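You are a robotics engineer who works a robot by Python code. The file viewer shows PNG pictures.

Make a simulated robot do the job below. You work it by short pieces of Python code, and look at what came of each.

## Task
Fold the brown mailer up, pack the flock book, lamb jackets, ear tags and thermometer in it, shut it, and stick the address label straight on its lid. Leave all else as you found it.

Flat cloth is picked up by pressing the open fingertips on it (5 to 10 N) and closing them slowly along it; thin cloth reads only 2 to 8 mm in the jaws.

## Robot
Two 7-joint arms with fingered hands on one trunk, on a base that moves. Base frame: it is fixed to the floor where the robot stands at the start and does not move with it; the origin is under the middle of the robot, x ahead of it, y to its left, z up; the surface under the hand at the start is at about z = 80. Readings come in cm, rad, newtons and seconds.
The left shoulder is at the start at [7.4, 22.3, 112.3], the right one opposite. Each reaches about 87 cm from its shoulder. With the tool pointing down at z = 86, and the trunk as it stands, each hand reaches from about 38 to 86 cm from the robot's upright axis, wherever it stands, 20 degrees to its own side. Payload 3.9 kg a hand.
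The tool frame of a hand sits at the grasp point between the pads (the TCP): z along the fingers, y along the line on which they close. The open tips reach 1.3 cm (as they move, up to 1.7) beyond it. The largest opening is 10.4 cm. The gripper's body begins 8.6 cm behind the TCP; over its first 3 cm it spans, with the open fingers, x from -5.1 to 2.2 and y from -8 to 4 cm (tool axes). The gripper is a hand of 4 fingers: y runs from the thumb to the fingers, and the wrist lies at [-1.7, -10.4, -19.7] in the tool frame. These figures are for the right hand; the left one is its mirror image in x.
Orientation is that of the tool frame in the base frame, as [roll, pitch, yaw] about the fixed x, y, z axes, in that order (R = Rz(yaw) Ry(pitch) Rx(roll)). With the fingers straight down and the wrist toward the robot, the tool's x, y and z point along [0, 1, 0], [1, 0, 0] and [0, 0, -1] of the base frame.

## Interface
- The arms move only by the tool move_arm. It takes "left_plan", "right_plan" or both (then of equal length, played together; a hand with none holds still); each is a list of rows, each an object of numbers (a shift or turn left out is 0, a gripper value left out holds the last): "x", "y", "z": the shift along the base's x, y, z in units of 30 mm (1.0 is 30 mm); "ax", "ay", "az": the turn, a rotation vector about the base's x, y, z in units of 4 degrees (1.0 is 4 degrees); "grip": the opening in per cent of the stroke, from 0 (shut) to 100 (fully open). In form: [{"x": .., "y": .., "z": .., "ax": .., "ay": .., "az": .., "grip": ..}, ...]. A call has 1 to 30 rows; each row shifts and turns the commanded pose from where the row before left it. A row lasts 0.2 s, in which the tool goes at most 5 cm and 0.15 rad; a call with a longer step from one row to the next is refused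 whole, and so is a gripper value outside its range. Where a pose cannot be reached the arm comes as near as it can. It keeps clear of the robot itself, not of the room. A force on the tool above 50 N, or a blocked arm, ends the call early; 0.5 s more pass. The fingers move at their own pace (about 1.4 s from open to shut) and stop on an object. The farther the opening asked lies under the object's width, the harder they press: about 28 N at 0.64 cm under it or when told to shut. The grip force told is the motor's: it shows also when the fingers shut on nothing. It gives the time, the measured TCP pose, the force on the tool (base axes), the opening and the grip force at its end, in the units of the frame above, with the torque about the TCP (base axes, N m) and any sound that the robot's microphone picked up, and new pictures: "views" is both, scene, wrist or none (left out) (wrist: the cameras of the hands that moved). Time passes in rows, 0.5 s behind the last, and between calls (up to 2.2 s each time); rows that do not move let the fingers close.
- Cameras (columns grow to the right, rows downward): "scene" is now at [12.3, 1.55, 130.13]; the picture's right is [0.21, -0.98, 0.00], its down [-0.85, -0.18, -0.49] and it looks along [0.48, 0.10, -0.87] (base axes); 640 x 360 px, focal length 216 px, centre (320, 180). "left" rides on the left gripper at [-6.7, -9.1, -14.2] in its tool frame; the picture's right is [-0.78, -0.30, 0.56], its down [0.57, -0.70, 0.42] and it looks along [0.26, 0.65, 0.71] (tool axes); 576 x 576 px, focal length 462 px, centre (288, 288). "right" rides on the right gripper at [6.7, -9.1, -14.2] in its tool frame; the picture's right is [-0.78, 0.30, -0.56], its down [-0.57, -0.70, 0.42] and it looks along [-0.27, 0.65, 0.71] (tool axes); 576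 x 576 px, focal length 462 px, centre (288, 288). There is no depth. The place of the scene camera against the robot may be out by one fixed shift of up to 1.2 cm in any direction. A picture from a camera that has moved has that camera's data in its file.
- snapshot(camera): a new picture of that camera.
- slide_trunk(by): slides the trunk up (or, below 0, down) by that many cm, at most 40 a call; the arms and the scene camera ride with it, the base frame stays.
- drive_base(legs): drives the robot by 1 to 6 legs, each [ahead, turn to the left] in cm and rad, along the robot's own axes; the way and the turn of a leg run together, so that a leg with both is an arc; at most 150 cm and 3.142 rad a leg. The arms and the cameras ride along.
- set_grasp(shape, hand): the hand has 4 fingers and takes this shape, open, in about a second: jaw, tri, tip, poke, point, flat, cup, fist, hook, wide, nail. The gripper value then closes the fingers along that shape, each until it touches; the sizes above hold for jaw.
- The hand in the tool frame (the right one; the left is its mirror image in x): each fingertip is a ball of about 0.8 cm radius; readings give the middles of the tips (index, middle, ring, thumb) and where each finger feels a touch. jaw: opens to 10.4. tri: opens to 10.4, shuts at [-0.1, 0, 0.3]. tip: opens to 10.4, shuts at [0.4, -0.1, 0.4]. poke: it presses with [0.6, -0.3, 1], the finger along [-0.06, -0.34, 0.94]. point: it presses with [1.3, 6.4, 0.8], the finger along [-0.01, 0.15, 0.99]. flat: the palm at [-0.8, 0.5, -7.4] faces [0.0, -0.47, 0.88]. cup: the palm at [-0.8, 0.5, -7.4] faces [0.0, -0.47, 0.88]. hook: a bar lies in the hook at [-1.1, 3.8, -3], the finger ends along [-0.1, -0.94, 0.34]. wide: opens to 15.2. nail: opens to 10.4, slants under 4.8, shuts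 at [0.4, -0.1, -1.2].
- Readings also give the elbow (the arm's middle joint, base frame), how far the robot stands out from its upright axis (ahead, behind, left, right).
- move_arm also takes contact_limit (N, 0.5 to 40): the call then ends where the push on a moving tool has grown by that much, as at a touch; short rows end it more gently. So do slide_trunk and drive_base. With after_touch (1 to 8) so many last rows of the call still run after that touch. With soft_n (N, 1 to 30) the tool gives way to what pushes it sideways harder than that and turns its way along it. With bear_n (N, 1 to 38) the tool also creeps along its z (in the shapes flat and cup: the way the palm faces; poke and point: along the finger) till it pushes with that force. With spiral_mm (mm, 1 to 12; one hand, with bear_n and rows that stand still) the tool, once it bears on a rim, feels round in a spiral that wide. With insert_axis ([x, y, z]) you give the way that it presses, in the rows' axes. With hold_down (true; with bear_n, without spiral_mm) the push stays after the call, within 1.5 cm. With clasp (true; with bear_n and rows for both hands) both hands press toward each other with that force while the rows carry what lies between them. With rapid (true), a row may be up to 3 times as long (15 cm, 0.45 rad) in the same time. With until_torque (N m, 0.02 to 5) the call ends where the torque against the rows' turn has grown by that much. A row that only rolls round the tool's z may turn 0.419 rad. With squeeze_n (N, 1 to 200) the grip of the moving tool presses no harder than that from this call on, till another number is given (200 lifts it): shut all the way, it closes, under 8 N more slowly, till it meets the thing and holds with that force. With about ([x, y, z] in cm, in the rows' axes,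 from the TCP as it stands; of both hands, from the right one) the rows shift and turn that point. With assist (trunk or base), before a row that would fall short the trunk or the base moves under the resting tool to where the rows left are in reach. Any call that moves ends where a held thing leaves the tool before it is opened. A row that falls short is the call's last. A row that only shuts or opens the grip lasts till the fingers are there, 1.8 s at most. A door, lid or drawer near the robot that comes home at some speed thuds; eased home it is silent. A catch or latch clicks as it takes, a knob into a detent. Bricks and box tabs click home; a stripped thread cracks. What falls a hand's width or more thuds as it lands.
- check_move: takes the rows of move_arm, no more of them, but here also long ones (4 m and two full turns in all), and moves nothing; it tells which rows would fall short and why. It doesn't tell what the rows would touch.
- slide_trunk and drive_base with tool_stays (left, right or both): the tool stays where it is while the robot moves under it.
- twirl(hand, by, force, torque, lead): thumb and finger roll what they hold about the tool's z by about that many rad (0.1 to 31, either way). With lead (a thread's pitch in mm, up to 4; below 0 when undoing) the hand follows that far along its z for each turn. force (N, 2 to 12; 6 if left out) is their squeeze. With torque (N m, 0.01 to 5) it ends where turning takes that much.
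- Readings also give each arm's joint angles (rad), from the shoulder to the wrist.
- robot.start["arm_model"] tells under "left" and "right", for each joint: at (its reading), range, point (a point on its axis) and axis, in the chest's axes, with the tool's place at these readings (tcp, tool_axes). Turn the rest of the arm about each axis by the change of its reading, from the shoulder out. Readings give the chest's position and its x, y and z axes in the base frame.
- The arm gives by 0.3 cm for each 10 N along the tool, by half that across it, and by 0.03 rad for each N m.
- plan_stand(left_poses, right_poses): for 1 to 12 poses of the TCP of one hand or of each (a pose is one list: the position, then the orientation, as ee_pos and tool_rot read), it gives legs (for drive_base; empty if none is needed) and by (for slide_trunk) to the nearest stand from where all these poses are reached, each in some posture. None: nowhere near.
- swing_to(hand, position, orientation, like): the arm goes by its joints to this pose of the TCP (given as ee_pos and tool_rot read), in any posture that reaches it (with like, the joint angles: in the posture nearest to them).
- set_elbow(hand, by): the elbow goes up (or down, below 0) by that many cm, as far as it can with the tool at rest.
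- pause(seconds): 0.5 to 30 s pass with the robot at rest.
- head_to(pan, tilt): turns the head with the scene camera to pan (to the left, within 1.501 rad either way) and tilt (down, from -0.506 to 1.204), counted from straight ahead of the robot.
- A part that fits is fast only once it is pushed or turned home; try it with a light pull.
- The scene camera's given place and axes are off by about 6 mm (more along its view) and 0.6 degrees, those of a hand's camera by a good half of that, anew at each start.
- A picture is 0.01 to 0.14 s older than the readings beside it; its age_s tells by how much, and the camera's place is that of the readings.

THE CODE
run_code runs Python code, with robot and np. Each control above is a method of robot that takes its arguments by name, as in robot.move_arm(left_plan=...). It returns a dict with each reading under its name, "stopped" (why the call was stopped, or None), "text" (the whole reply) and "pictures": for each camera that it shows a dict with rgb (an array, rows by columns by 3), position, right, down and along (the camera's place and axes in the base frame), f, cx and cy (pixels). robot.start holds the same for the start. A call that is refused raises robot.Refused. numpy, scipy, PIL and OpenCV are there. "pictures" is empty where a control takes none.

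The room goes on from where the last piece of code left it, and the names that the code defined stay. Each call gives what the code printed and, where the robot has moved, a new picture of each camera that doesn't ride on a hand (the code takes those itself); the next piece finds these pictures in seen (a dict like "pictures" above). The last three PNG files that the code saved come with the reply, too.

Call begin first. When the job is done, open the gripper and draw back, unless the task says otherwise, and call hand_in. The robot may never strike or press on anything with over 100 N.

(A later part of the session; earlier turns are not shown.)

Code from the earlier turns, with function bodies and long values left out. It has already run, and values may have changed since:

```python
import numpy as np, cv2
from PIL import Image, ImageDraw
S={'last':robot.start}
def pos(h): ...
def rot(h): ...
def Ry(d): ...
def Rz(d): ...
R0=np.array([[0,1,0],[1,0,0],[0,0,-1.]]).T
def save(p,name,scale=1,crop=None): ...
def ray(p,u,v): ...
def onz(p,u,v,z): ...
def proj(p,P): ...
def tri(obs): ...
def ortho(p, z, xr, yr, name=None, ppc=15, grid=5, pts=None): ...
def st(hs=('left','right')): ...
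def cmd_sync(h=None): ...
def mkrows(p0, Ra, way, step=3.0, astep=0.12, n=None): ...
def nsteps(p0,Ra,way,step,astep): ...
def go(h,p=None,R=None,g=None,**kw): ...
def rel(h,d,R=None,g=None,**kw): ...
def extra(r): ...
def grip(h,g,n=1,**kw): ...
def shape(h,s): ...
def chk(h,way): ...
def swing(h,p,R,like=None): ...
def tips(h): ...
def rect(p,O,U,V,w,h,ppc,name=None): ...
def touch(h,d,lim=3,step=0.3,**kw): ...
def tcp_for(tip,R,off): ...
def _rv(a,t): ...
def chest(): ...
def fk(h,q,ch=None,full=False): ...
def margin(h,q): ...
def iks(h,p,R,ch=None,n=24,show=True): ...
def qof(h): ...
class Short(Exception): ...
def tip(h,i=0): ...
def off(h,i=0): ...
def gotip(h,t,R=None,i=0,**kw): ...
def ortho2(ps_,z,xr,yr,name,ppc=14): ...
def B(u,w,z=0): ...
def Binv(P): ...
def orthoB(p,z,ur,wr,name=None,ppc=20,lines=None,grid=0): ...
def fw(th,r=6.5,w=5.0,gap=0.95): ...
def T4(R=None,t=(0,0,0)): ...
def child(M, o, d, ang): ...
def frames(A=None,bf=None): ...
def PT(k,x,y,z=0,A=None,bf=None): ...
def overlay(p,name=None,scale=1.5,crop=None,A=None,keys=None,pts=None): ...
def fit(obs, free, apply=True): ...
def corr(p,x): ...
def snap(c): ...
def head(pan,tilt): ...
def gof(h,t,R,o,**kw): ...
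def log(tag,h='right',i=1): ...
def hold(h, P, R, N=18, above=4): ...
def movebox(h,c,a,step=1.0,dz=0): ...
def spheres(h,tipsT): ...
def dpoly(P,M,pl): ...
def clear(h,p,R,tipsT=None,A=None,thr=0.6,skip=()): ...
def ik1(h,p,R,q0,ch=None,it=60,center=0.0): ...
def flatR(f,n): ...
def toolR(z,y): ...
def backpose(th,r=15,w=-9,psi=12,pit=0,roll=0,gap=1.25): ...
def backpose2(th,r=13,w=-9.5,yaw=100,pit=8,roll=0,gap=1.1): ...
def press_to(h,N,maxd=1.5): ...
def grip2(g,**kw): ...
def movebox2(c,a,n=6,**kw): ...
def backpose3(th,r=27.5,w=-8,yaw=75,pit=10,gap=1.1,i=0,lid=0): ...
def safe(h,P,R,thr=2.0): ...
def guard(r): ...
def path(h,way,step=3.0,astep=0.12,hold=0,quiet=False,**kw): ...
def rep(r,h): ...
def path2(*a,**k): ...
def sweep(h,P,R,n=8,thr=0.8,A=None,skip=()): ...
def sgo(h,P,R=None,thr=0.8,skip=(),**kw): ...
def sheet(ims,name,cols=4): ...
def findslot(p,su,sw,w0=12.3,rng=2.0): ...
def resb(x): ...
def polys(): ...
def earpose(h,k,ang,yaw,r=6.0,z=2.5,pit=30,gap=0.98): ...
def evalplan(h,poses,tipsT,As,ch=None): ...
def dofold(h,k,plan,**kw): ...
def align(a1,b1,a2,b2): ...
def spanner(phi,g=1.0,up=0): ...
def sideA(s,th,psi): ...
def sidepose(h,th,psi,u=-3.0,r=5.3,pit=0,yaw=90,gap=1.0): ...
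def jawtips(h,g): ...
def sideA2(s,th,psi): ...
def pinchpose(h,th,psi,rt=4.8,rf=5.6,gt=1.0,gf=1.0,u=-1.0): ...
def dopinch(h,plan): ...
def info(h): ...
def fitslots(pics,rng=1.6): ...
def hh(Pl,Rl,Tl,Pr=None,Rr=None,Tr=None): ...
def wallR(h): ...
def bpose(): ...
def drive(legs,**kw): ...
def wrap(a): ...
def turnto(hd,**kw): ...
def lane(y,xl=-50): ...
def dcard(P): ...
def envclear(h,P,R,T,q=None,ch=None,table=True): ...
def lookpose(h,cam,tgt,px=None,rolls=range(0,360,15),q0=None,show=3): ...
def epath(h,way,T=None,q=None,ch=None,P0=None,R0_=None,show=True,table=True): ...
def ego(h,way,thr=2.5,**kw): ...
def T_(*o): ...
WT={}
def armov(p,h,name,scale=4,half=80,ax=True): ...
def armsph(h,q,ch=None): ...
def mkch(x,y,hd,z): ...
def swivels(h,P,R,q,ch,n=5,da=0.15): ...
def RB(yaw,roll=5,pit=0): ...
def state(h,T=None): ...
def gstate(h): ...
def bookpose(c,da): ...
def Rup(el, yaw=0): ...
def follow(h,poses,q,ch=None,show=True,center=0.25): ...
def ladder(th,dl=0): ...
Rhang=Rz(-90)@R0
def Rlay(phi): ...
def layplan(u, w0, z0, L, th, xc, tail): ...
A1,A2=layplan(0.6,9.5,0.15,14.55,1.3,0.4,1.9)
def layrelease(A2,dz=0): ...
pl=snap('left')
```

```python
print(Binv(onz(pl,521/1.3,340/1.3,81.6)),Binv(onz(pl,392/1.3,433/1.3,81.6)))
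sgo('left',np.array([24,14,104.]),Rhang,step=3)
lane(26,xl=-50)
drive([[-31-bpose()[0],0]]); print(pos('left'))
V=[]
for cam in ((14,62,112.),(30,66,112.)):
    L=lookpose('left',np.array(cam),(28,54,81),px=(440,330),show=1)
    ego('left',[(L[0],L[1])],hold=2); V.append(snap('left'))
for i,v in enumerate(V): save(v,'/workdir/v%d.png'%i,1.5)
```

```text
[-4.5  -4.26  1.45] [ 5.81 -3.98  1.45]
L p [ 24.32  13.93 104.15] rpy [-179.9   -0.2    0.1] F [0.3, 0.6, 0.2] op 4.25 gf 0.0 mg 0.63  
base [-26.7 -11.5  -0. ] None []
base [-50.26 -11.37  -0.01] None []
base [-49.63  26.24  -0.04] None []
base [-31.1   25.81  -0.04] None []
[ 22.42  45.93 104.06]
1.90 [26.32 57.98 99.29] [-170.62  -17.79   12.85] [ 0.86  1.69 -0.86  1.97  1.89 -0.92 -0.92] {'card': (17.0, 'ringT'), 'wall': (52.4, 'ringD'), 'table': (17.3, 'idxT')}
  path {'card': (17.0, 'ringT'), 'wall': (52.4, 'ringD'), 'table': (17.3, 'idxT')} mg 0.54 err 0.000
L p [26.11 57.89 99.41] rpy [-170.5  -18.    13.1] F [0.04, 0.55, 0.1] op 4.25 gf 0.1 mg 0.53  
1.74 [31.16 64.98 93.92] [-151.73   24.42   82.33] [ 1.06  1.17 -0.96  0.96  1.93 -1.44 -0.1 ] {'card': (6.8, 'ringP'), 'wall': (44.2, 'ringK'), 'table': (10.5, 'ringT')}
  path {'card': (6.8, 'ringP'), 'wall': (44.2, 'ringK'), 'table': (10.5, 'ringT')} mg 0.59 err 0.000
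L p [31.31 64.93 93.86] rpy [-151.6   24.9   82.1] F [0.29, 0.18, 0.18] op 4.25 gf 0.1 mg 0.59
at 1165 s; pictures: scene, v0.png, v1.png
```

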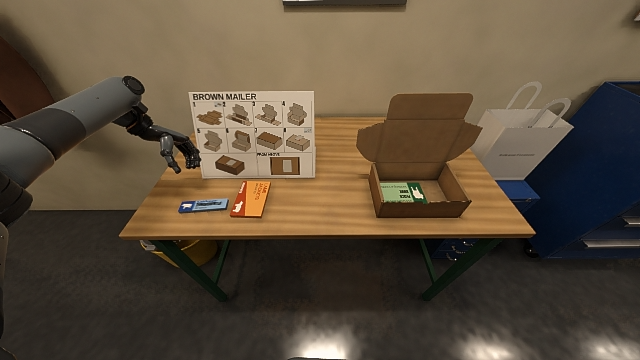

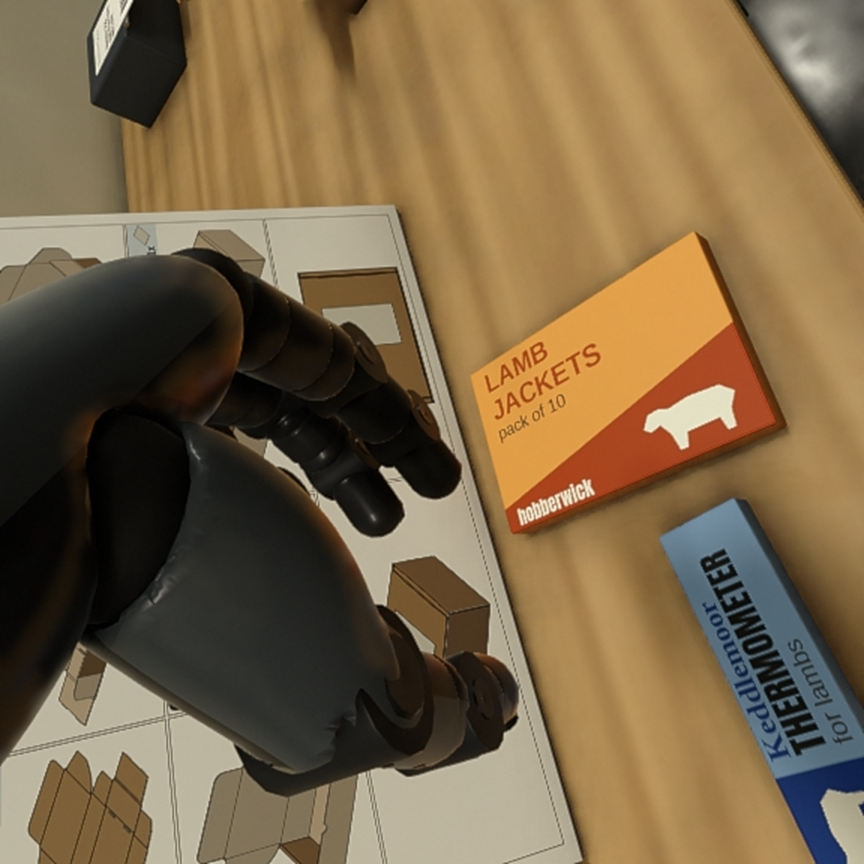

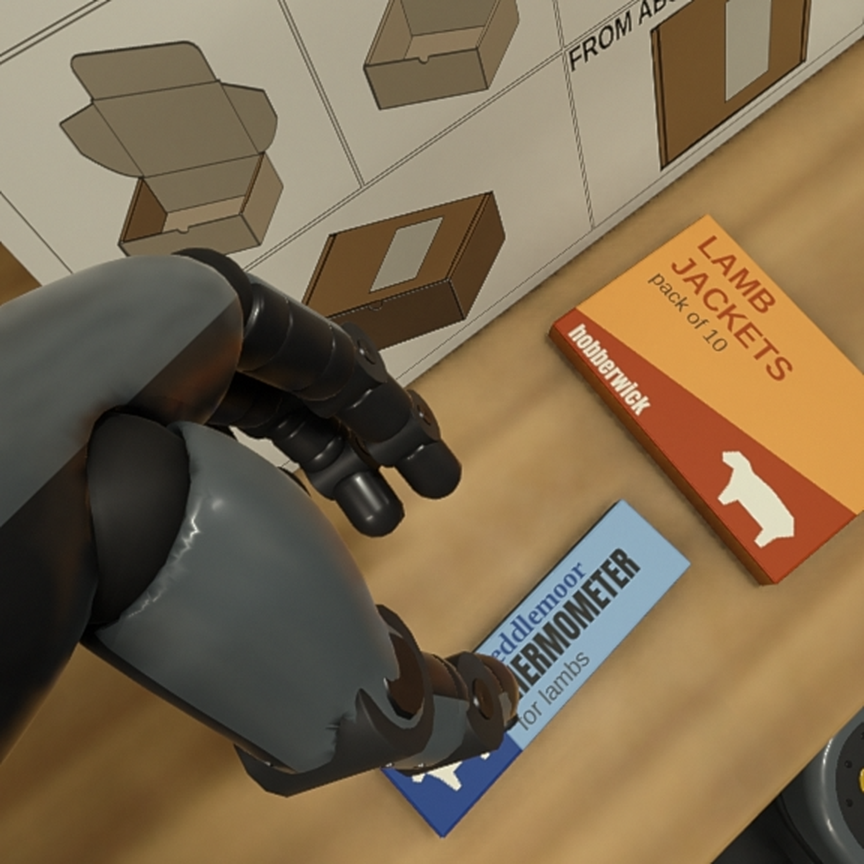

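```python
k=1/1.5
print('J far-right',T_((0,471,376),(1,708,215)))
print('J far-left',T_((0,511,532),(1,555,325)))
print('J near-left',T_((0,777,420),(1,777,583)))
print('J near-right',onz(V[0],695*k,233*k,81.6))
print('J bottom',onz(V[0],786*k,427*k,80),onz(V[1],549*k,335*k,80),onz(V[1],760*k,585*k,80))
print('T far-right',T_((0,660,539),(1,621,500)))
print('T near-right',T_((0,733,499),(1,689,565)))
print('T left', onz(V[1],444*k,836*k,82),onz(V[1],385*k,770*k,82))
print('T bottom',onz(V[0],746*k,501*k,80))
```

```text
J far-right (array([36.07, 43.53, 82.5 ]), array([0.14, 0.14]))
J far-left (array([36.47, 52.99, 82.62]), array([0.17, 0.17]))
J near-left (array([22.22, 53.57, 82.25]), array([0.13, 0.13]))
J near-right [22.03 43.62 81.6 ]
J bottom [22.66 53.27 80.  ] [36.79 52.59 80.  ] [22.02 53.4  80.  ]
T far-right (array([28.81, 56.19, 82.39]), array([0.12, 0.12]))
T near-right (array([25.08, 55.86, 82.4 ]), array([0.16, 0.16]))
T left [23.77 70.19 82.  ] [26.95 70.49 82.  ]
T bottom [25.53 55.52 80.  ]
at 1165 s; pictures: none, as the robot has not moved
```

```python
def hgt(p,top,bot):
    b=onz(p,bot[0]*k,bot[1]*k,80);o,d=ray(p,top[0]*k,top[1]*k)
    t=((b[:2]-o[:2])@d[:2])/(d[:2]@d[:2]);X=o+t*d;return np.round(X,2)
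print(hgt(V[1],(555,325),(549,335)),hgt(V[1],(777,583),(760,585)),hgt(V[0],(777,420),(786,427)),hgt(V[0],(695,233),(707,240)),hgt(V[0],(733,499),(746,501)))
for z in (81.8,):
    print([onz(V[0],u*k,v*k,z) for u,v in ((471,376),(511,532),(777,420),(695,233))])
    print([onz(V[1],u*k,v*k,z) for u,v in ((708,215),(555,325),(777,583))])
    print([onz(V[1],u*k,v*k,z) for u,v in ((621,500),(689,565),(444,836),(385,770))])
```

```text
[36.72 52.55 81.23] [22.01 53.41 81.54] [22.54 53.16 81.21] [22.13 43.39 81.21] [25.51 55.5  81.39]
[array([36.69, 42.94, 81.8 ]), array([37.2 , 52.58, 81.8 ]), array([22.39, 53.32, 81.8 ]), array([21.98, 43.74, 81.8 ])]
[array([36.17, 43.16, 81.8 ]), array([36.6 , 52.81, 81.8 ]), array([22.08, 53.52, 81.8 ])]
[array([28.76, 56.12, 81.8 ]), array([24.95, 55.82, 81.8 ]), array([23.72, 70.22, 81.8 ]), array([26.93, 70.52, 81.8 ])]
at 1165 s; pictures: none, as the robot has not moved
```

```python
Rj=Rz(-92.4)@R0
ego('left',[(np.array([28,54,96.]),Rz(-60)@R0),(np.array([30.5,48.1,92.]),Rj)],step=2)
shape('left','wide'); grip('left',77)
ego('left',[(np.array([31.3,48.05,83.5]),Rj)],step=1.5,thr=1.5,hold=2)
pl=snap('left'); ortho(pl,81.4,(18,42),(38,62),'/workdir/c.png',ppc=28,grid=2,pts=tips('left')); print(tips('left'))
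```

```text
path {'card': (7.4, 'ringP'), 'wall': (44.5, 'ringK'), 'table': (10.7, 'idxT')} mg 0.68 err 0.000
L p [30.39 48.17 92.07] rpy [179.7  -0.2  -2.5] F [0.6, 0.6, -0.8] op 4.25 gf 0.1 mg 0.71  
left wide [[-1.46, 8.15, -1.2], [1.11, 7.88, -1.03], [3.66, 8.11, -1.59], [-0.04, -8.23, -1.29]] []
L p [30.39 48.2  92.06] rpy [179.7  -0.2  -2.4] F [-0.01, -0.17, -0.18] op 11.65 gf 0.0 mg 0.71  
  path {'card': (5.5, 'ringT'), 'wall': (44.9, 'wrist'), 'table': (2.6, 'midT')} mg 0.74 err 0.000
L p [31.28 48.01 83.43] rpy [-179.8   -0.2   -2.5] F [0.54, -0.05, -0.28] op 11.81 gf 0.0 mg 0.79  
[[29.78 41.52 83.48]
 [32.12 41.41 83.41]
 [34.48 41.24 83.8 ]
 [31.55 54.6  83.7 ]]
at 1173 s; pictures: scene, c.png
```

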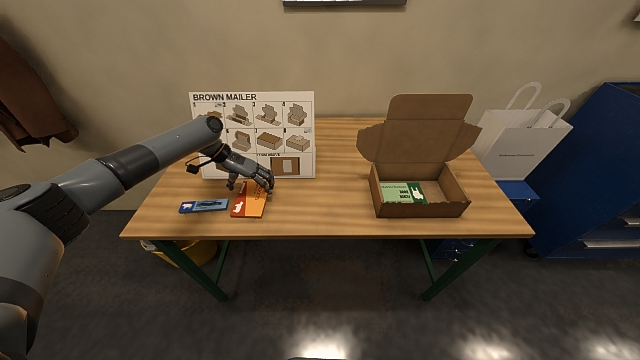

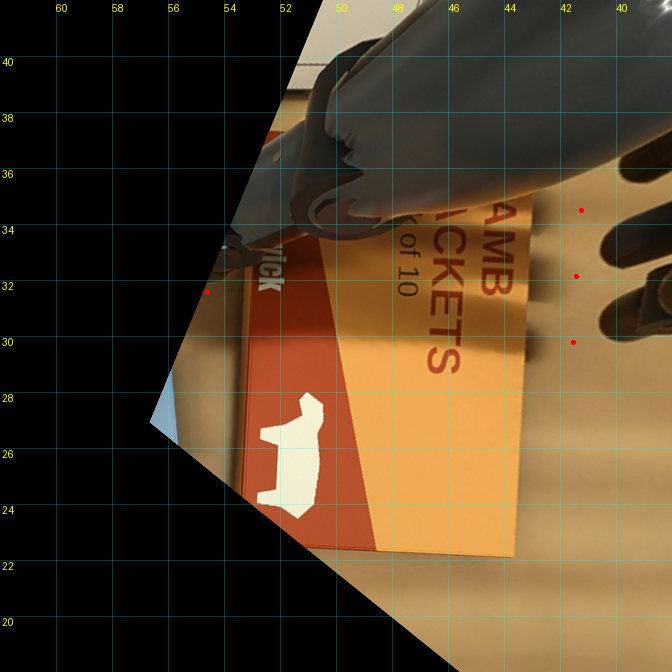

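```python
go('left',np.array([31.3,48.15,81.3]),Rj,step=0.4,contact_limit=3,hold=1)
grip('left',50,n=3,squeeze_n=8); gstate('left')
go('left',np.array([30.8,45.5,81.33]),Rz(-90)@R0,step=0.6,astep=0.03,hold=1); gstate('left')
go('left',np.array([21.0,45.5,81.33]),Rz(-90)@R0,step=0.8,hold=2); gstate('left')
pl=snap('left'); ortho(pl,81.4,(8,32),(34,58),'/workdir/c.png',ppc=28,grid=2,pts=tips('left'))
```

```text
L p [31.26 48.25 81.3 ] rpy [-179.7    0.5   -2.4] F [0.1, -0.9, -0.1] op 11.81 gf 0.0 mg 0.79  
L p [31.4  48.18 81.41] rpy [-179.9    0.3   -2.3] F [-0.03, 0.0, 0.62] op 9.11 gf 8.4 mg 0.79 imrT 
  t 1176.2 F [-0.03, 0.0, 0.62] op 9.11 gf 8.4 None 
      tips [[5.4, 0.44], [5.45, 0.46], [5.44, -0.01], [-5.95, 0.08]] touch [[4.78, -0.07], [5.11, 0.76], [4.68, 0.02], [-5.24, 0.09]]
L p [30.89 45.46 81.28] rpy [-179.9   -0.1    0.1] F [0.0, 0.9, 3.3] op 9.56 gf 8.1 mg 0.87 imrT 
  t 1177.4 F [0.0, 0.9, 3.3] op 9.56 gf 8.1 None 
      tips [[5.33, 0.43], [5.45, 0.46], [5.44, -0.01], [-5.94, 0.07]] touch [[4.69, 0.03], [4.74, 0.38], [4.73, 0.02], [-5.27, -0.06]]
L p [20.79 45.47 81.27] rpy [-180.    -0.1    0.1] F [0.74, -0.33, 3.24] op 9.92 gf 7.3 mg 0.71 imrT 
  t 1180.5 F [0.74, -0.33, 3.24] op 9.92 gf 7.3 None 
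      tips [[5.46, 0.37], [5.56, 0.44], [5.44, -0.01], [-5.79, 0.26]] touch [[4.77, -0.05], [4.81, 0.38], [4.83, -0.09], [-5.11, 0.04]]
at 1181 s; pictures: scene, c.png
```

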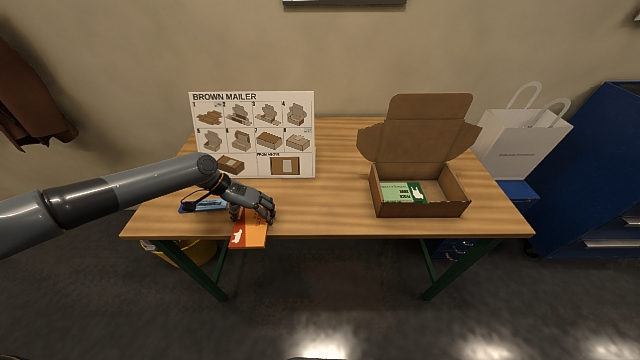

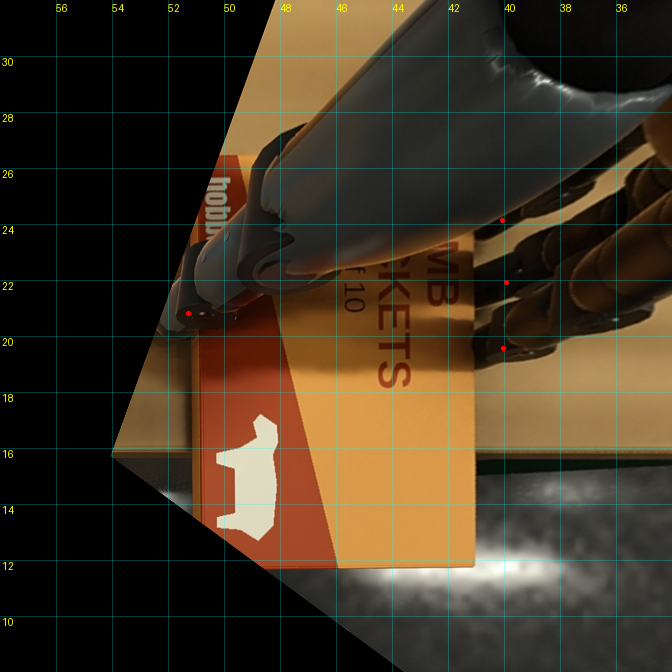

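```python
try: grip('left',80,squeeze_n=200)
except Short: print('short',S['last']['stopped'])
go('left',pos('left')+[0,0,3],None,step=0.7)
go('left',np.array([22,46,93.]),Rhang,step=2)
shape('left','jaw'); grip('left',40)
drive([[-46-bpose()[0],0]])
Pp=np.array([14.4,46.35,80.7]);E=np.array([26.5,46.35,80])
pre=[(pos('left'),rot('left')),(np.array([8,47,93.]),Rup(68,25)),(np.array([6,47,89.]),Rup(45)),(np.array([6,46.35,84.]),Rup(15)),(np.array([8,46.35,80.7]),Rup(0))]
post=[(Pp,Rup(0)),ladder(8),ladder(16),ladder(25),(np.array([16.3,46.35,88.2]),Rup(38)),(np.array([16.8,46.35,90.2]),Rup(50)),(np.array([17,46,96.]),Rup(68,25)),(np.array([14,46,100.]),Rhang)]
follow('left',pre+post,qof('left'),center=0.1)
chk('left',pre[1:]+post)
```

```text
L p [20.73 45.49 81.16] rpy [179.6   0.1   0.3] F [0.34, -0.12, 1.31] op 12.1 gf 0.1 mg 0.72  
L p [20.83 45.55 84.18] rpy [179.8  -0.1   0.1] F [-0.9, 0.1, 0.0] op 12.16 gf 0.1 mg 0.67  
L p [21.94 45.79 92.95] rpy [179.8   0.1   0.1] F [-0.1, 0.0, -0.2] op 12.16 gf 0.0 mg 0.63  
left jaw [[-1.21, 6.0, 0.23], [1.09, 5.95, 0.43], [3.45, 5.98, 0.03], [-0.01, -6.16, 0.07]] []
L p [21.98 45.77 92.98] rpy [179.8   0.1   0.1] F [0.01, 0.05, -0.18] op 4.19 gf 0.1 mg 0.63  
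base [-45.55  25.68  -0.04] None []
     [ 7.5 46.4 93. ] [ 0.88  1.39 -0.9   1.88  2.06 -1.11 -1.  ] 0.64 0.000
     [ 8. 47. 93.] [ 1.12  1.2  -1.09  1.88  1.79 -1.58 -1.76] 0.43 0.000
     [ 6. 47. 89.] [ 0.98  1.4  -1.24  2.3   1.23 -1.27 -1.91] 0.21 0.000
     [ 6.  46.4 84. ] [ 0.62  1.33 -1.41  2.3   0.11 -1.07 -1.47] 0.21 0.000
     [ 8.  46.4 80.7] [ 0.47  1.17 -1.42  2.03 -0.39 -1.   -1.24] 0.48 0.000
     [14.4 46.4 80.7] [ 0.56  1.09 -1.37  1.87 -0.27 -0.91 -1.31] 0.64 0.000
     [14.6 46.4 82.4] [ 0.66  1.15 -1.37  1.98  0.03 -0.94 -1.47] 0.53 0.000
     [15.1 46.4 84. ] [ 0.77  1.2  -1.37  2.05  0.35 -0.98 -1.62] 0.47 0.000
     [15.8 46.4 85.7] [ 0.9   1.21 -1.35  2.05  0.7  -1.04 -1.79] 0.46 0.000
     [16.3 46.4 88.2] [ 1.07  1.2  -1.31  1.98  1.14 -1.19 -2.  ] 0.54 0.000
     [16.8 46.4 90.2] [ 1.19  1.12 -1.28  1.81  1.46 -1.36 -2.16] 0.65 0.000
     [17. 46. 96.] [ 1.37  0.98 -1.25  1.43  1.85 -1.63 -1.93] 0.37 0.000
     [ 14.  46. 100.] [ 1.23  1.28 -1.09  1.59  2.18 -1.24 -1.04] 0.68 0.000
every row is in reach
left fingertips at the last pose, as now bent (base frame): [[13.0, 43.2, 99.7], [15.0, 43.1, 99.7], [17.1, 43.1, 100.0], [13.9, 48.9, 99.8]]
at 1189 s; pictures: scene
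```

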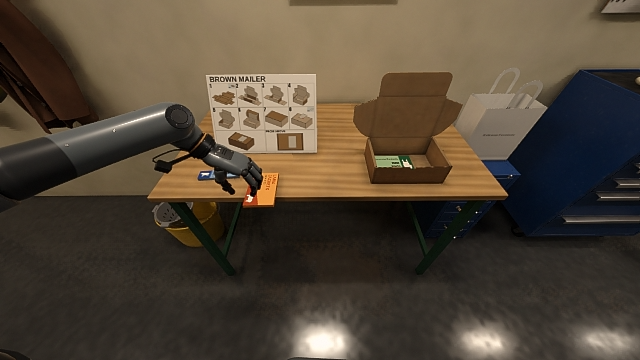

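```python
path('left',pre[1:],step=1.5,astep=0.1,hold=2); state('left')
pl=snap('left'); ortho(pl,81.4,(8,32),(34,58),'/workdir/c.png',ppc=28,grid=2,pts=tips('left')); save(pl,'/workdir/b.png')
```

```text
L p [ 7.82 46.29 80.73] rpy [-90.3  -0.1 -90. ] F [0.83, -0.16, 0.09] op 4.19 gf 0.0 mg 0.47  
   q [ 0.41  1.16 -1.35  2.04 -0.39 -1.   -1.29] {'card': (30.8, 'idxT'), 'wall': (74.4, 'thT'), 'table': (7.3, 'idxT')}
at 1195 s; pictures: scene, c.png, b.png
```

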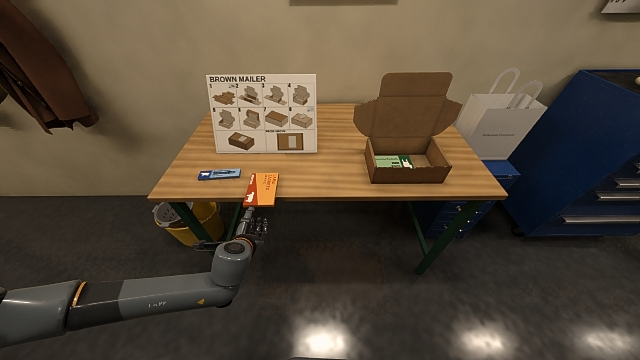

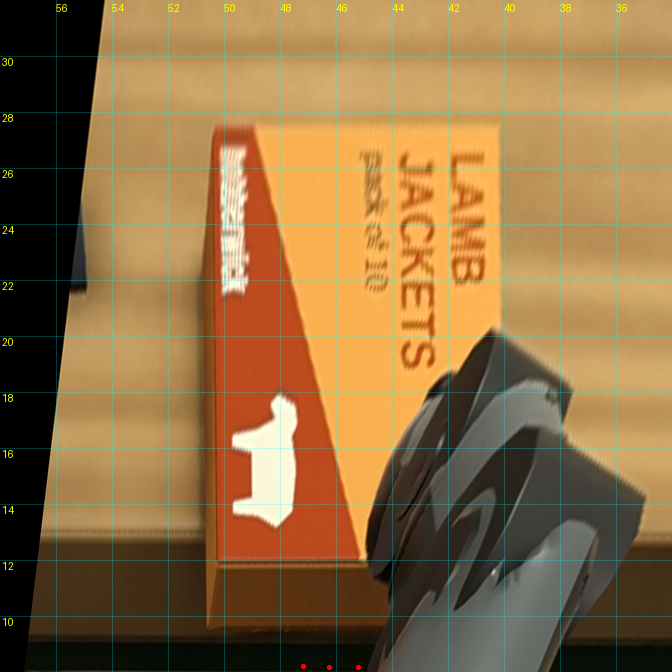

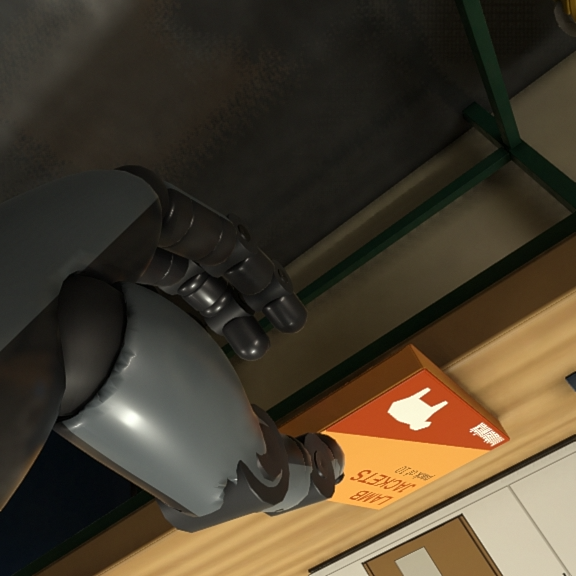

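```python
go('left',np.array([14.4,46.0,80.75]),Rup(0),step=0.6,contact_limit=2.5,hold=1)
grip('left',24,squeeze_n=25)
grip('left',0,n=3,squeeze_n=25); gstate('left'); print(tips('left'))
Pp=pos('left');E=np.array([26.6,Pp[1],80])
pa=snap('left')
path('left',[ladder(8),ladder(16),ladder(25)],step=1.0,astep=0.06,hold=2); gstate('left')
pb=snap('left')
Image.fromarray(np.hstack([pa['rgb'],pb['rgb']]).astype(np.uint8)).save('/workdir/b.png')
```

```text
L p [14.47 46.18 80.73] rpy [-90.   0. -90.] F [-0.2, 0.3, 0.3] op 4.19 gf 0.0 mg 0.65  
L p [14.44 46.16 80.74] rpy [-89.8   0.  -90. ] F [-0.1, 0.02, 0.31] op 2.64 gf 0.0 mg 0.65  
L p [14.46 46.14 80.74] rpy [-90.    0.  -90.1] F [0.09, 0.05, 0.09] op 0.7 gf 25.3 mg 0.65 imrT 
  t 1201.5 F [0.09, 0.05, 0.09] op 0.7 gf 25.3 None 
      tips [[1.11, 0.41], [1.13, 0.39], [1.21, 0.02], [-1.29, 0.33]] touch [[0.75, 0.38], [0.7, 0.37], [0.6, -0.04], [-0.7, 0.28]]
[[14.87 46.95 79.63]
 [14.85 45.05 79.61]
 [14.48 43.08 79.53]
 [14.79 46.08 82.03]]
L p [16.01 46.16 85.87] rpy [-114.8    0.   -90.2] F [-0.2, 0.35, -0.75] op 0.73 gf 25.6 mg 0.47 imrT 
  t 1203.8 F [-0.2, 0.35, -0.75] op 0.73 gf 25.6 None 
      tips [[1.19, 0.38], [1.13, 0.39], [1.1, 0.04], [-1.32, 0.3]] touch [[0.76, 0.41], [0.62, 0.37], [0.5, 0.08], [-0.7, 0.37]]
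at 1204 s; pictures: scene, b.png
```

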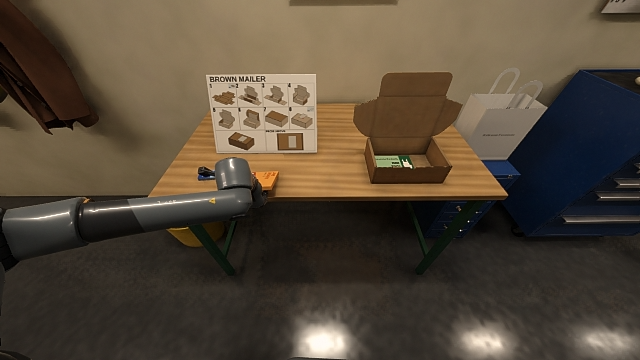

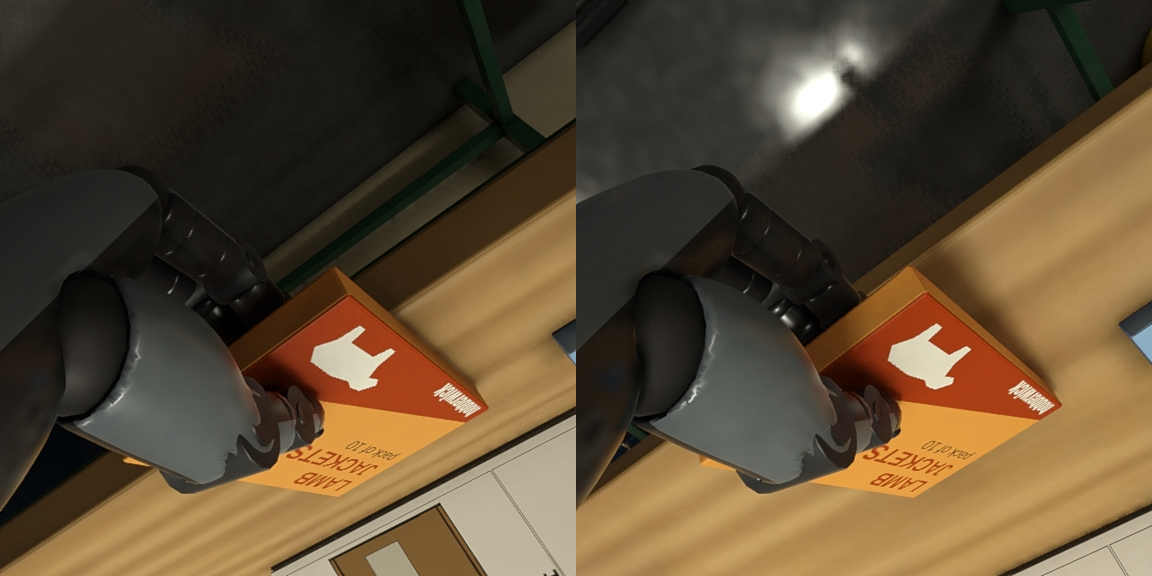

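```python
ego('left',[(np.array([16.3,46.1,88.2]),Rup(38)),(np.array([16.8,46.1,90.2]),Rup(50)),(np.array([17,46,96.]),Rup(68,25)),(np.array([14,46,101.]),Rhang),(np.array([7,46,105.]),Rhang)],step=1.5,astep=0.08,hold=1); gstate('left')
lane(-12,xl=-48)
drive([[-26-bpose()[0],0]]); gstate('left'); print(pos('left'))
A1,A2=layplan(0.7,9.2,1.45,14.75,1.4,0.55,2.7)
pre=(A1[0][0]+[0,0,10],A1[0][1])
print(follow('left',[(pos('left'),rot('left')),pre]+[a[:2] for a in A1+A2],qof('left'),show=False,center=0.1))
for P,R,g in A1+A2: print(clear('left',P,R,jawtips('left',g or 5),thr=0.8),end='|')
sgo('left',pre[0],pre[1],step=1.5,hold=2)
pl=snap('left'); overlay(pl,'/workdir/b.png',1.3)
```

```text
path {'card': (23.1, 'thT'), 'wall': (58.3, 'wrist'), 'table': (4.8, 'idxD')} mg 0.30 err 0.000
L p [  6.94  46.14 104.84] rpy [-180.     0.4    0.1] F [0.7, -0.5, -0.5] op 0.68 gf 24.7 mg 0.61 imrT 
  t 1211.8 F [0.7, -0.5, -0.5] op 0.68 gf 24.7 None 
      tips [[1.19, 0.38], [1.08, 0.43], [1.01, 0.01], [-1.32, 0.3]] touch [[0.73, 0.42], [0.57, 0.41], [0.36, 0.03], [-0.83, 0.31]]
base [-45.39  25.84  -0.  ] None ['left_touch: [[-0.79, 0.69, 0.43], [1.12, 0.6, 0.48], [3.03, 0.41, 0.01], [-0.06, -0.82, 0.32]]']
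base [-48.2   25.83  -0.01] None ['left_touch: [[-0.77, 0.68, 0.43], [1.12, 0.6, 0.4], [3.0, 0.53, 0.01], [-0.01, -0.8, 0.29]]']
base [-46.96 -11.18  -0.  ] None ['left_touch: [[-0.8, 0.71, 0.43], [1.19, 0.57, 0.44], [2.94, 0.58, -0.02], [-0.05, -0.78, 0.38]]']
base [-26.07 -11.53  -0.01] None ['left_touch: [[-0.81, 0.77, 0.35], [1.05, 0.53, 0.45], [2.98, 0.36, 0.01], [-0.03, -0.77, 0.28]]']
  t 1226.9 F [0.3, -0.3, -1.1] op 0.67 gf 24.7 None 
      tips [[1.13, 0.36], [1.08, 0.43], [1.01, 0.01], [-1.32, 0.3]] touch [[0.77, 0.35], [0.53, 0.45], [0.36, 0.01], [-0.77, 0.28]]
[ 25.78  10.36 105.  ]
(0.40141209030628566, np.float64(5.185015756955907e-06), array([ 1.24,  0.89, -1.16,  1.72,  1.77, -1.09, -0.58]))
|||||||||||||L p [ 30.14   3.86 103.66] rpy [-179.7   -0.1    0.2] F [0.14, 0.23, -0.96] op 0.67 gf 24.7 mg 0.73 imrT
at 1229 s; pictures: scene, b.png
```

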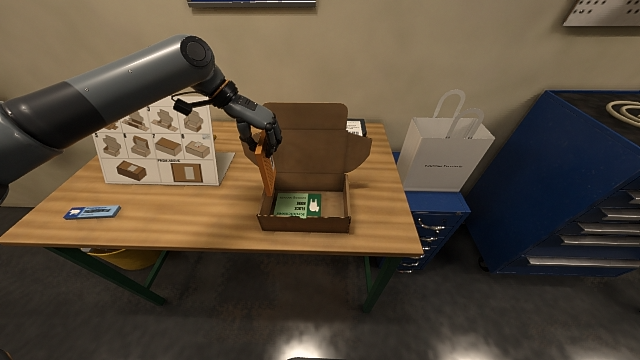

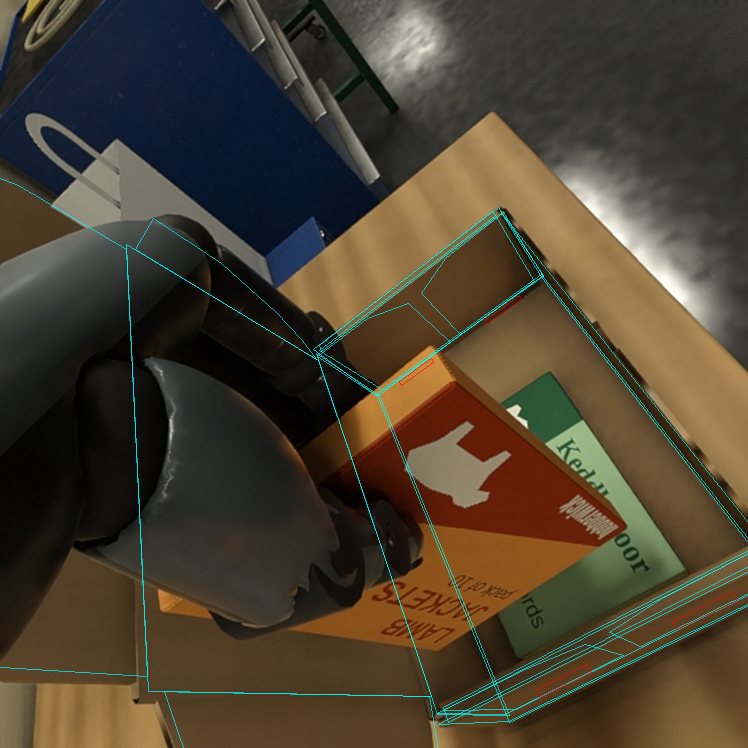

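```python
A1,A2=layplan(0.7,8.8,1.45,14.75,1.4,0.55,2.7)
go('left',A1[0][0]+[0,0,1.2],A1[0][1],step=1.5,contact_limit=3)
go('left',A1[0][0]+[0,0,-0.8],A1[0][1],step=0.15,contact_limit=1.5,hold=2); print(Binv(pos('left')),Binv(A1[0][0]))
dz=Binv(pos('left'))[2]-Binv(A1[0][0])[2]
assert abs(dz)<0.5
for P,R,g in A1[1:]:
    go('left',P+[0,0,dz*0.7],R,step=1.0,astep=0.07,hold=2,quiet=True); r=S['last']; print(Binv(pos('left')),r['left_mean force'],r['left_gripper_force'],r['stopped'])
rel('left',[0,0,-0.1],hold=1)
layrelease(A2)
```

```text
L p [30.09  3.57 94.87] rpy [-179.9   -0.1    0.2] F [0.5, 1.0, -0.8] op 0.67 gf 24.8 mg 0.75 imrT 
L p [30.36  3.36 93.67] rpy [179.7   0.2  -0.2] F [0.6, -0.2, 0.4] op 0.67 gf 24.3 mg 0.77 imrT contact stop in row 9 
[ 0.36  9.36 13.52] [ 0.15  9.5  13.5 ]
[-0.02  7.14 13.45] [-0.07, -0.18, -0.61] 24.8 None
[ 0.21  4.26 12.69] [0.35, -0.33, -0.4] 24.8 None
[ 0.12  2.55 11.57] [0.02, -0.25, -0.04] 25.4 None
[ 0.05  0.35 10.26] [-0.22, -0.01, -0.35] 24.9 None
[ 0.1  -1.2   8.37] [0.04, -0.13, -0.01] 24.9 None
L p [30.18 -7.25 88.41] rpy [-122.1   -0.2   -0.3] F [0.6, -0.4, 0.9] op 0.67 gf 24.8 mg 0.37 imrT 
0 [ 1.17 -1.69  6.58] [-0.2, -0.31, -0.69] 3.0 [0, 1, 0, 0] None []
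1 [ 1.07 -2.18  5.3 ] [0.4, -0.08, -0.77] 3.68 [] None []
2 [ 1.34 -3.41  3.26] [-0.18, -0.27, -0.44] 4.18 [1, 0, 0, 0] None []
3 [ 1.33 -5.69  2.46] [0.23, -0.15, -0.63] 4.23 [1, 0, 0, 0] None []
4 [ 1.18 -7.01  2.68] [0.34, 0.17, -0.13] 4.23 [] None []
5 [ 1.22 -7.14  6.73] [-0.08, 0.01, 0.38] 4.23 [] None []
6 [ 1.26 -6.05 13.36] [0.08, 0.09, 0.31] 4.23 [] None []
at 1253 s; pictures: scene, b.png
```

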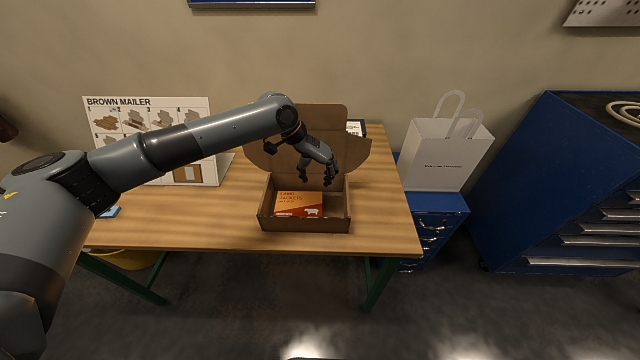

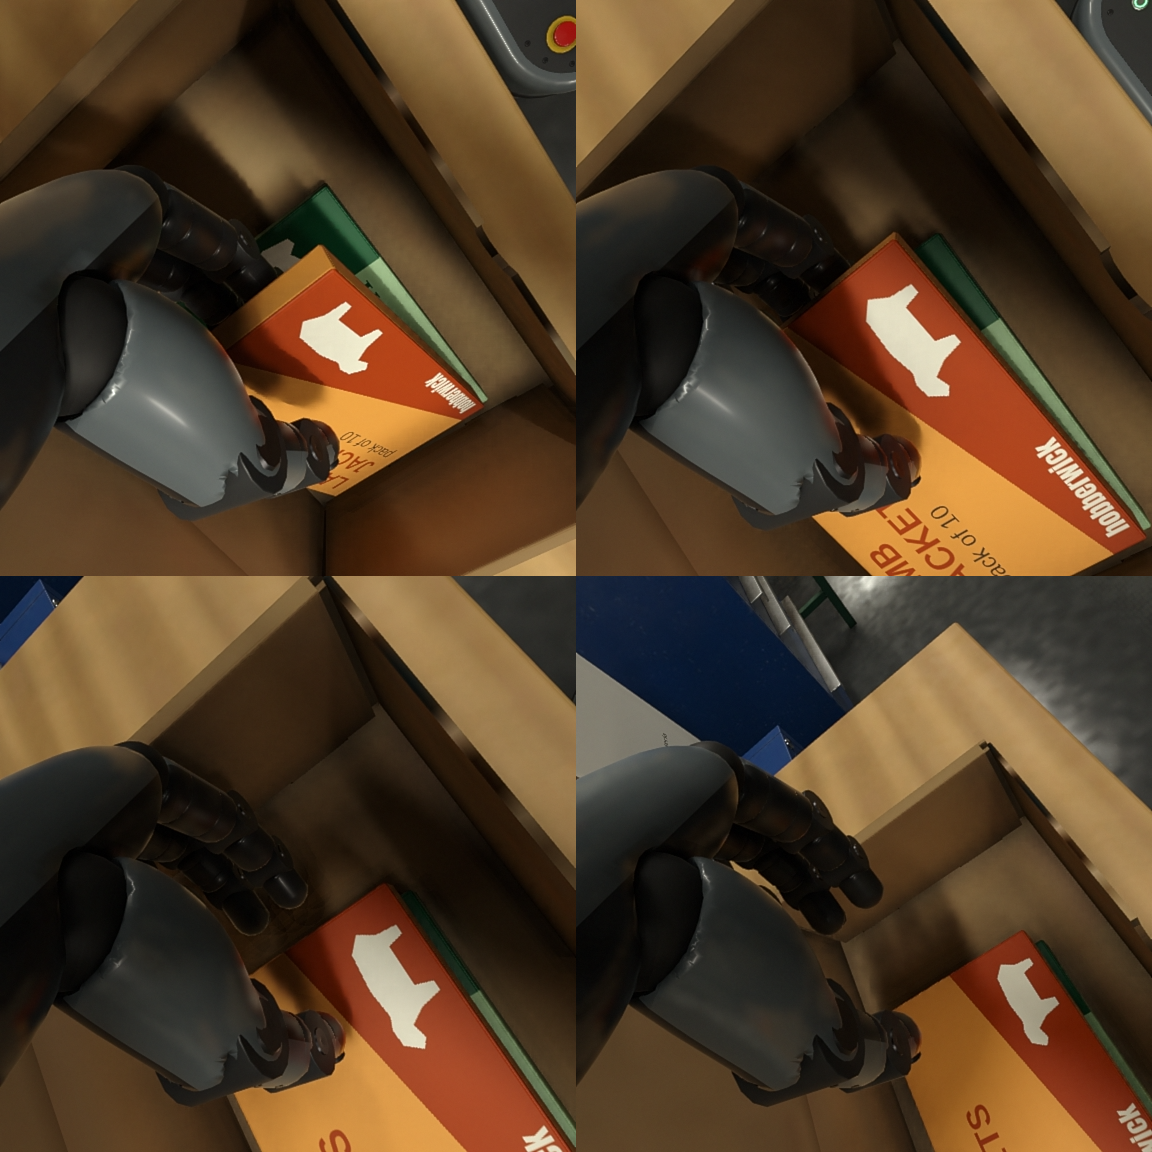

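```python
sgo('left',B(0,10,19),Rlay(0),step=2,hold=2)
pl=snap('left'); orthoB(pl,2.85,(-10,10),(-14,14),'/workdir/c.png',ppc=28,grid=2)
GUS=[np.array([[40.5,y,80],[57.8,y,80.3],[52.5,y,103]]) for y in (61,34)]
def dtri(C,G):
    # distance of points to a vertical triangle in the x-z plane
    d=np.array([max(0,-cv2.pointPolygonTest(G[:,[0,2]].astype(np.float32),(float(c[0]),float(c[2])),True)) for c in C])
    return np.hypot(d,C[:,1]-G[0,1])
def dbox(C,lo,hi): return np.linalg.norm(C-np.clip(C,lo,hi),axis=1)
def envclear(h,P,R,T,q=None,ch=None,table=True):
    sp=[(n,P+R@c,r) for n,c,r in spheres(h,T)]+(armsph(h,q,ch) if q is not None else [])
    C=np.array([s[1] for s in sp]);r=np.array([s[2] for s in sp]);out={}
    def put(k,d): d=d-r;i=d.argmin();out[k]=(round(float(d[i]),1),sp[i][0])
    put('card',np.minimum(dcard(C),np.minimum(dtri(C,GUS[0]),dtri(C,GUS[1]))))
    put('wall',84-C[:,0])
    if table: put('table',dbox(C,[16.1,-39,76.5],[83,85,80]))
    if BOXOBS: put('box',np.minimum(dbox(C,[21.6,-19,80],[38.4,7,88.6]),np.minimum(dbox(C,[38,-25,88],[40,13,104]),dbox(C,[38.8,-17.5,104],[40.2,5.5,112.2]))))
    return out
BOXOBS=True
import time
def search(h,P,R,T,bases,seeds,top=4):
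    res=[]
    for b in bases:
        ch=mkch(*b)
        sh=ch[0]+ch[1]@np.array([7.4,22.3 if h=='left' else -22.3,0]);wr=P+R@np.array([1.7 if h=='left' else -1.7,-10.4,-19.7])
        if np.linalg.norm(sh-wr)>66.5: continue
        for s in seeds:
            q,e=ik1(h,P,R,s,ch,it=45,center=0.3)
            if e>2e-3: continue
            for qq in swivels(h,P,R,q,ch,n=3,da=0.25):
                ec=envclear(h,P,R,T,qq,ch,table=False)
                if margin(h,qq)>0.25: res.append((min(v[0] for v in ec.values()),b,qq,ec))
    res.sort(key=lambda a:-a[0])
    seen_=set();n=0
    for m,b,q,ec in res:
        if b in seen_: continue
        seen_.add(b);print('  %.1f'%m,b,q,'elb',fk(h,q,mkch(*b),True)[2][3],ec);n+=1
        if n>=top: break
    return res
seeds=[np.array(s,float) for s in ([1.2,1,-1.3,1.1,1.8,-1.3,-1],[1.2,1,-1.3,1.1,-1.5,1.3,1.5],[1.2,1,-1.3,1.1,-1.8,1.3,-1.2],[1.2,1,-1.3,1.1,1.4,-1.3,2])]
t0=time.time()
Pt=np.array([66.95,45.55,80.6])
basesL=[(-3,y,hd,z) for y in (40,52) for hd in (-45,-25,0) for z in (108,120,132)]
for lean in (0,15):
    print('left, wrist left, lean',lean); search('left',Pt,Ry(lean)@Rz(-88)@R0,WT[90],basesL,seeds[:2])
print(time.time()-t0)
```

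```text
L p [30.    3.97 99.14] rpy [-179.7   -0.2    0. ] F [0.14, 0.41, 0.25] op 4.23 gf 0.0 mg 0.74  
left, wrist left, lean 0
  2.3 (-3, 52, -45, 132) [ 0.77  1.17 -1.39  1.04  2.56 -0.59 -1.43] elb [ 45.87  67.75 124.54] {'card': (2.3, 'fore'), 'wall': (10.5, 'wrist'), 'box': (35.2, 'idxD')}
  1.4 (-3, 40, -45, 132) [ 0.35  1.27 -0.88  1.06  2.4  -0.76 -1.53] elb [ 42.52  63.3  123.02] {'card': (1.4, 'fore'), 'wall': (10.5, 'wrist'), 'box': (35.2, 'idxD')}
  0.8 (-3, 52, -45, 120) [ 1.01  1.49 -1.54  1.44  2.48 -0.57 -1.17] elb [ 45.71  72.17 121.76] {'card': (0.8, 'fore'), 'wall': (10.5, 'wrist'), 'box': (35.2, 'idxD')}
  0.6 (-3, 40, -25, 132) [ 0.96  0.78 -1.45  0.62  2.52 -0.87 -1.6 ] elb [ 40.65  60.12 121.49] {'card': (0.6, 'fore'), 'wall': (10.5, 'wrist'), 'box': (35.2, 'idxD')}
left, wrist left, lean 15
  1.1 (-3, 52, -45, 120) [ 0.96  1.32 -1.43  1.08  2.6  -0.96 -1.18] elb [ 46.76  68.65 118.32] {'card': (1.1, 'fore'), 'wall': (5.5, 'wrist'), 'box': (35.8, 'idxT')}
  0.4 (-3, 52, -45, 132) [ 0.73  0.74 -0.56  0.33  1.86 -1.22 -1.39] elb [ 43.74  58.96 118.24] {'card': (0.4, 'fore'), 'wall': (5.5, 'wrist'), 'box': (35.8, 'idxT')}
  0.2 (-3, 40, -45, 132) [ 0.56  0.85 -0.26  0.35  1.71 -1.36 -1.53] elb [ 43.39  52.8  117.71] {'card': (0.2, 'fore'), 'wall': (5.5, 'wrist'), 'box': (35.8, 'idxT')}
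  -0.1 (-3, 40, -45, 120) [ 0.54  1.45 -0.98  1.09  2.5  -1.12 -1.3 ] elb [ 44.01  63.37 117.1 ] {'card': (-0.1, 'fore'), 'wall': (5.5, 'wrist'), 'box': (35.8, 'idxT')}
4.530949592590332
at 1255 s; pictures: scene, c.png
```

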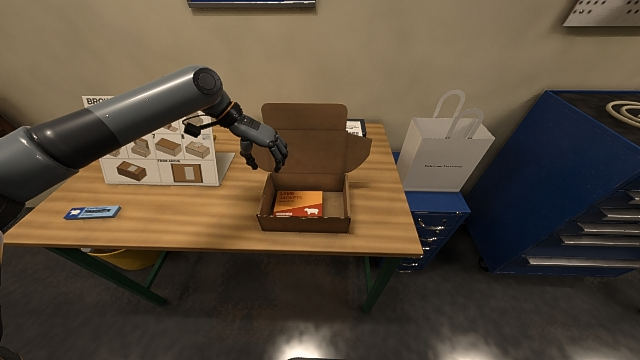

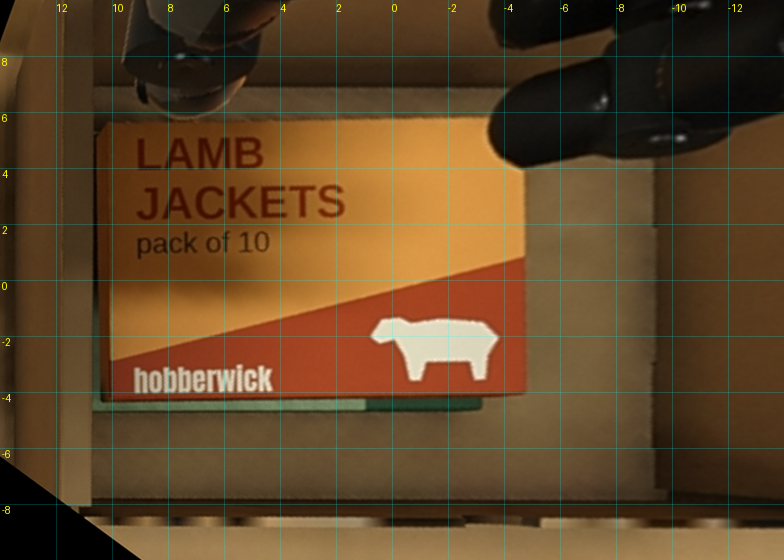

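```python
t0=time.time()
basesR=[(-3,y,hd,z) for y in (5,18,30) for hd in (25,50,70) for z in (112,124,136)]
for lean in (0,12):
    print('right, wrist right, lean',lean); search('right',Pt,Ry(lean)@Rz(92)@R0,WT[90]*[-1,1,1],basesR,seeds[:2])
basesL2=[(-3,y,hd,z) for y in (-15,0,15,30) for hd in (-70,-45) for z in (112,124,136)]
print('left, wrist right'); search('left',Pt,Rz(92)@R0,WT[90],basesL2,seeds[2:]+seeds[:2])
print(time.time()-t0)
```

```text
right, wrist right, lean 0
  2.8 (-3, 30, 70, 136) [ 0.07  1.22 -0.64  0.96  2.44 -0.64 -1.48] elb [ 46.6   23.56 124.67] {'card': (2.8, 'fore'), 'wall': (9.8, 'wrist'), 'box': (16.9, 'upper')}
  2.3 (-3, 18, 70, 112) [ 0.59  1.76 -1.33  1.34 -0.26  0.61  1.71] elb [ 48.82  12.01 116.25] {'card': (2.3, 'fore'), 'wall': (9.8, 'wrist'), 'box': (2.9, 'upper')}
  2.3 (-3, 30, 50, 136) [ 0.78  0.9  -1.34  0.66  2.56 -0.68 -1.5 ] elb [ 45.41  24.34 123.82] {'card': (2.3, 'fore'), 'wall': (9.8, 'wrist'), 'box': (16.7, 'upper')}
  1.8 (-3, 18, 70, 124) [ 0.13  1.27 -0.59  0.97 -0.81  0.71  1.79] elb [ 47.4   12.38 114.27] {'card': (1.8, 'fore'), 'wall': (9.3, 'cap'), 'box': (3.0, 'upper')}
right, wrist right, lean 12
  2.3 (-3, 18, 70, 112) [ 0.61  1.64 -1.34  1.1  -0.21  0.89  1.76] elb [ 49.42  14.01 113.38] {'card': (2.3, 'fore'), 'wall': (5.7, 'wrist'), 'box': (3.4, 'upper')}
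  1.7 (-3, 18, 50, 112) [ 1.34  1.08 -2.12  0.83  0.03  0.93  1.74] elb [ 48.32  14.6  112.66] {'card': (1.7, 'fore'), 'wall': (5.7, 'wrist'), 'box': (1.9, 'upper')}
  1.7 (-3, 30, 50, 124) [ 0.93  1.17 -1.42  0.93  2.59 -0.9  -1.23] elb [ 47.94  20.85 119.23] {'card': (1.7, 'fore'), 'wall': (5.7, 'wrist'), 'box': (11.8, 'upper')}
  1.7 (-3, 30, 70, 136) [ 0.36  0.91 -0.18  0.31  1.91 -1.16 -1.53] elb [ 44.85  32.62 120.43] {'card': (1.7, 'fore'), 'wall': (5.7, 'wrist'), 'box': (20.0, 'upper')}
left, wrist right
  4.9 (-3, 30, -70, 136) [ 0.56  1.39 -2.26  0.9  -0.81  0.71 -0.95] elb [ 48.85  33.28 130.2 ] {'card': (4.9, 'fore'), 'wall': (7.6, 'cam'), 'box': (27.2, 'fore')}
  4.7 (-3, 30, -70, 124) [ 0.9   1.82 -2.29  1.27 -1.22  0.86 -0.84] elb [ 48.13  37.68 129.6 ] {'card': (4.7, 'fore'), 'wall': (7.6, 'cam'), 'box': (24.7, 'upper')}
  3.8 (-3, 30, -45, 124) [ 1.3   1.36 -2.28  1.15 -1.41  1.13 -0.73] elb [ 46.97  46.11 126.74] {'card': (3.8, 'fore'), 'wall': (7.6, 'cam'), 'box': (28.6, 'wrist')}
  3.8 (-3, 30, -45, 136) [ 0.96  1.02 -2.25  0.71 -1.18  0.99 -0.83] elb [ 46.26  41.44 127.79] {'card': (3.8, 'fore'), 'wall': (7.6, 'cam'), 'box': (28.6, 'wrist')}
9.563965082168579
at 1255 s; pictures: none, as the robot has not moved
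```

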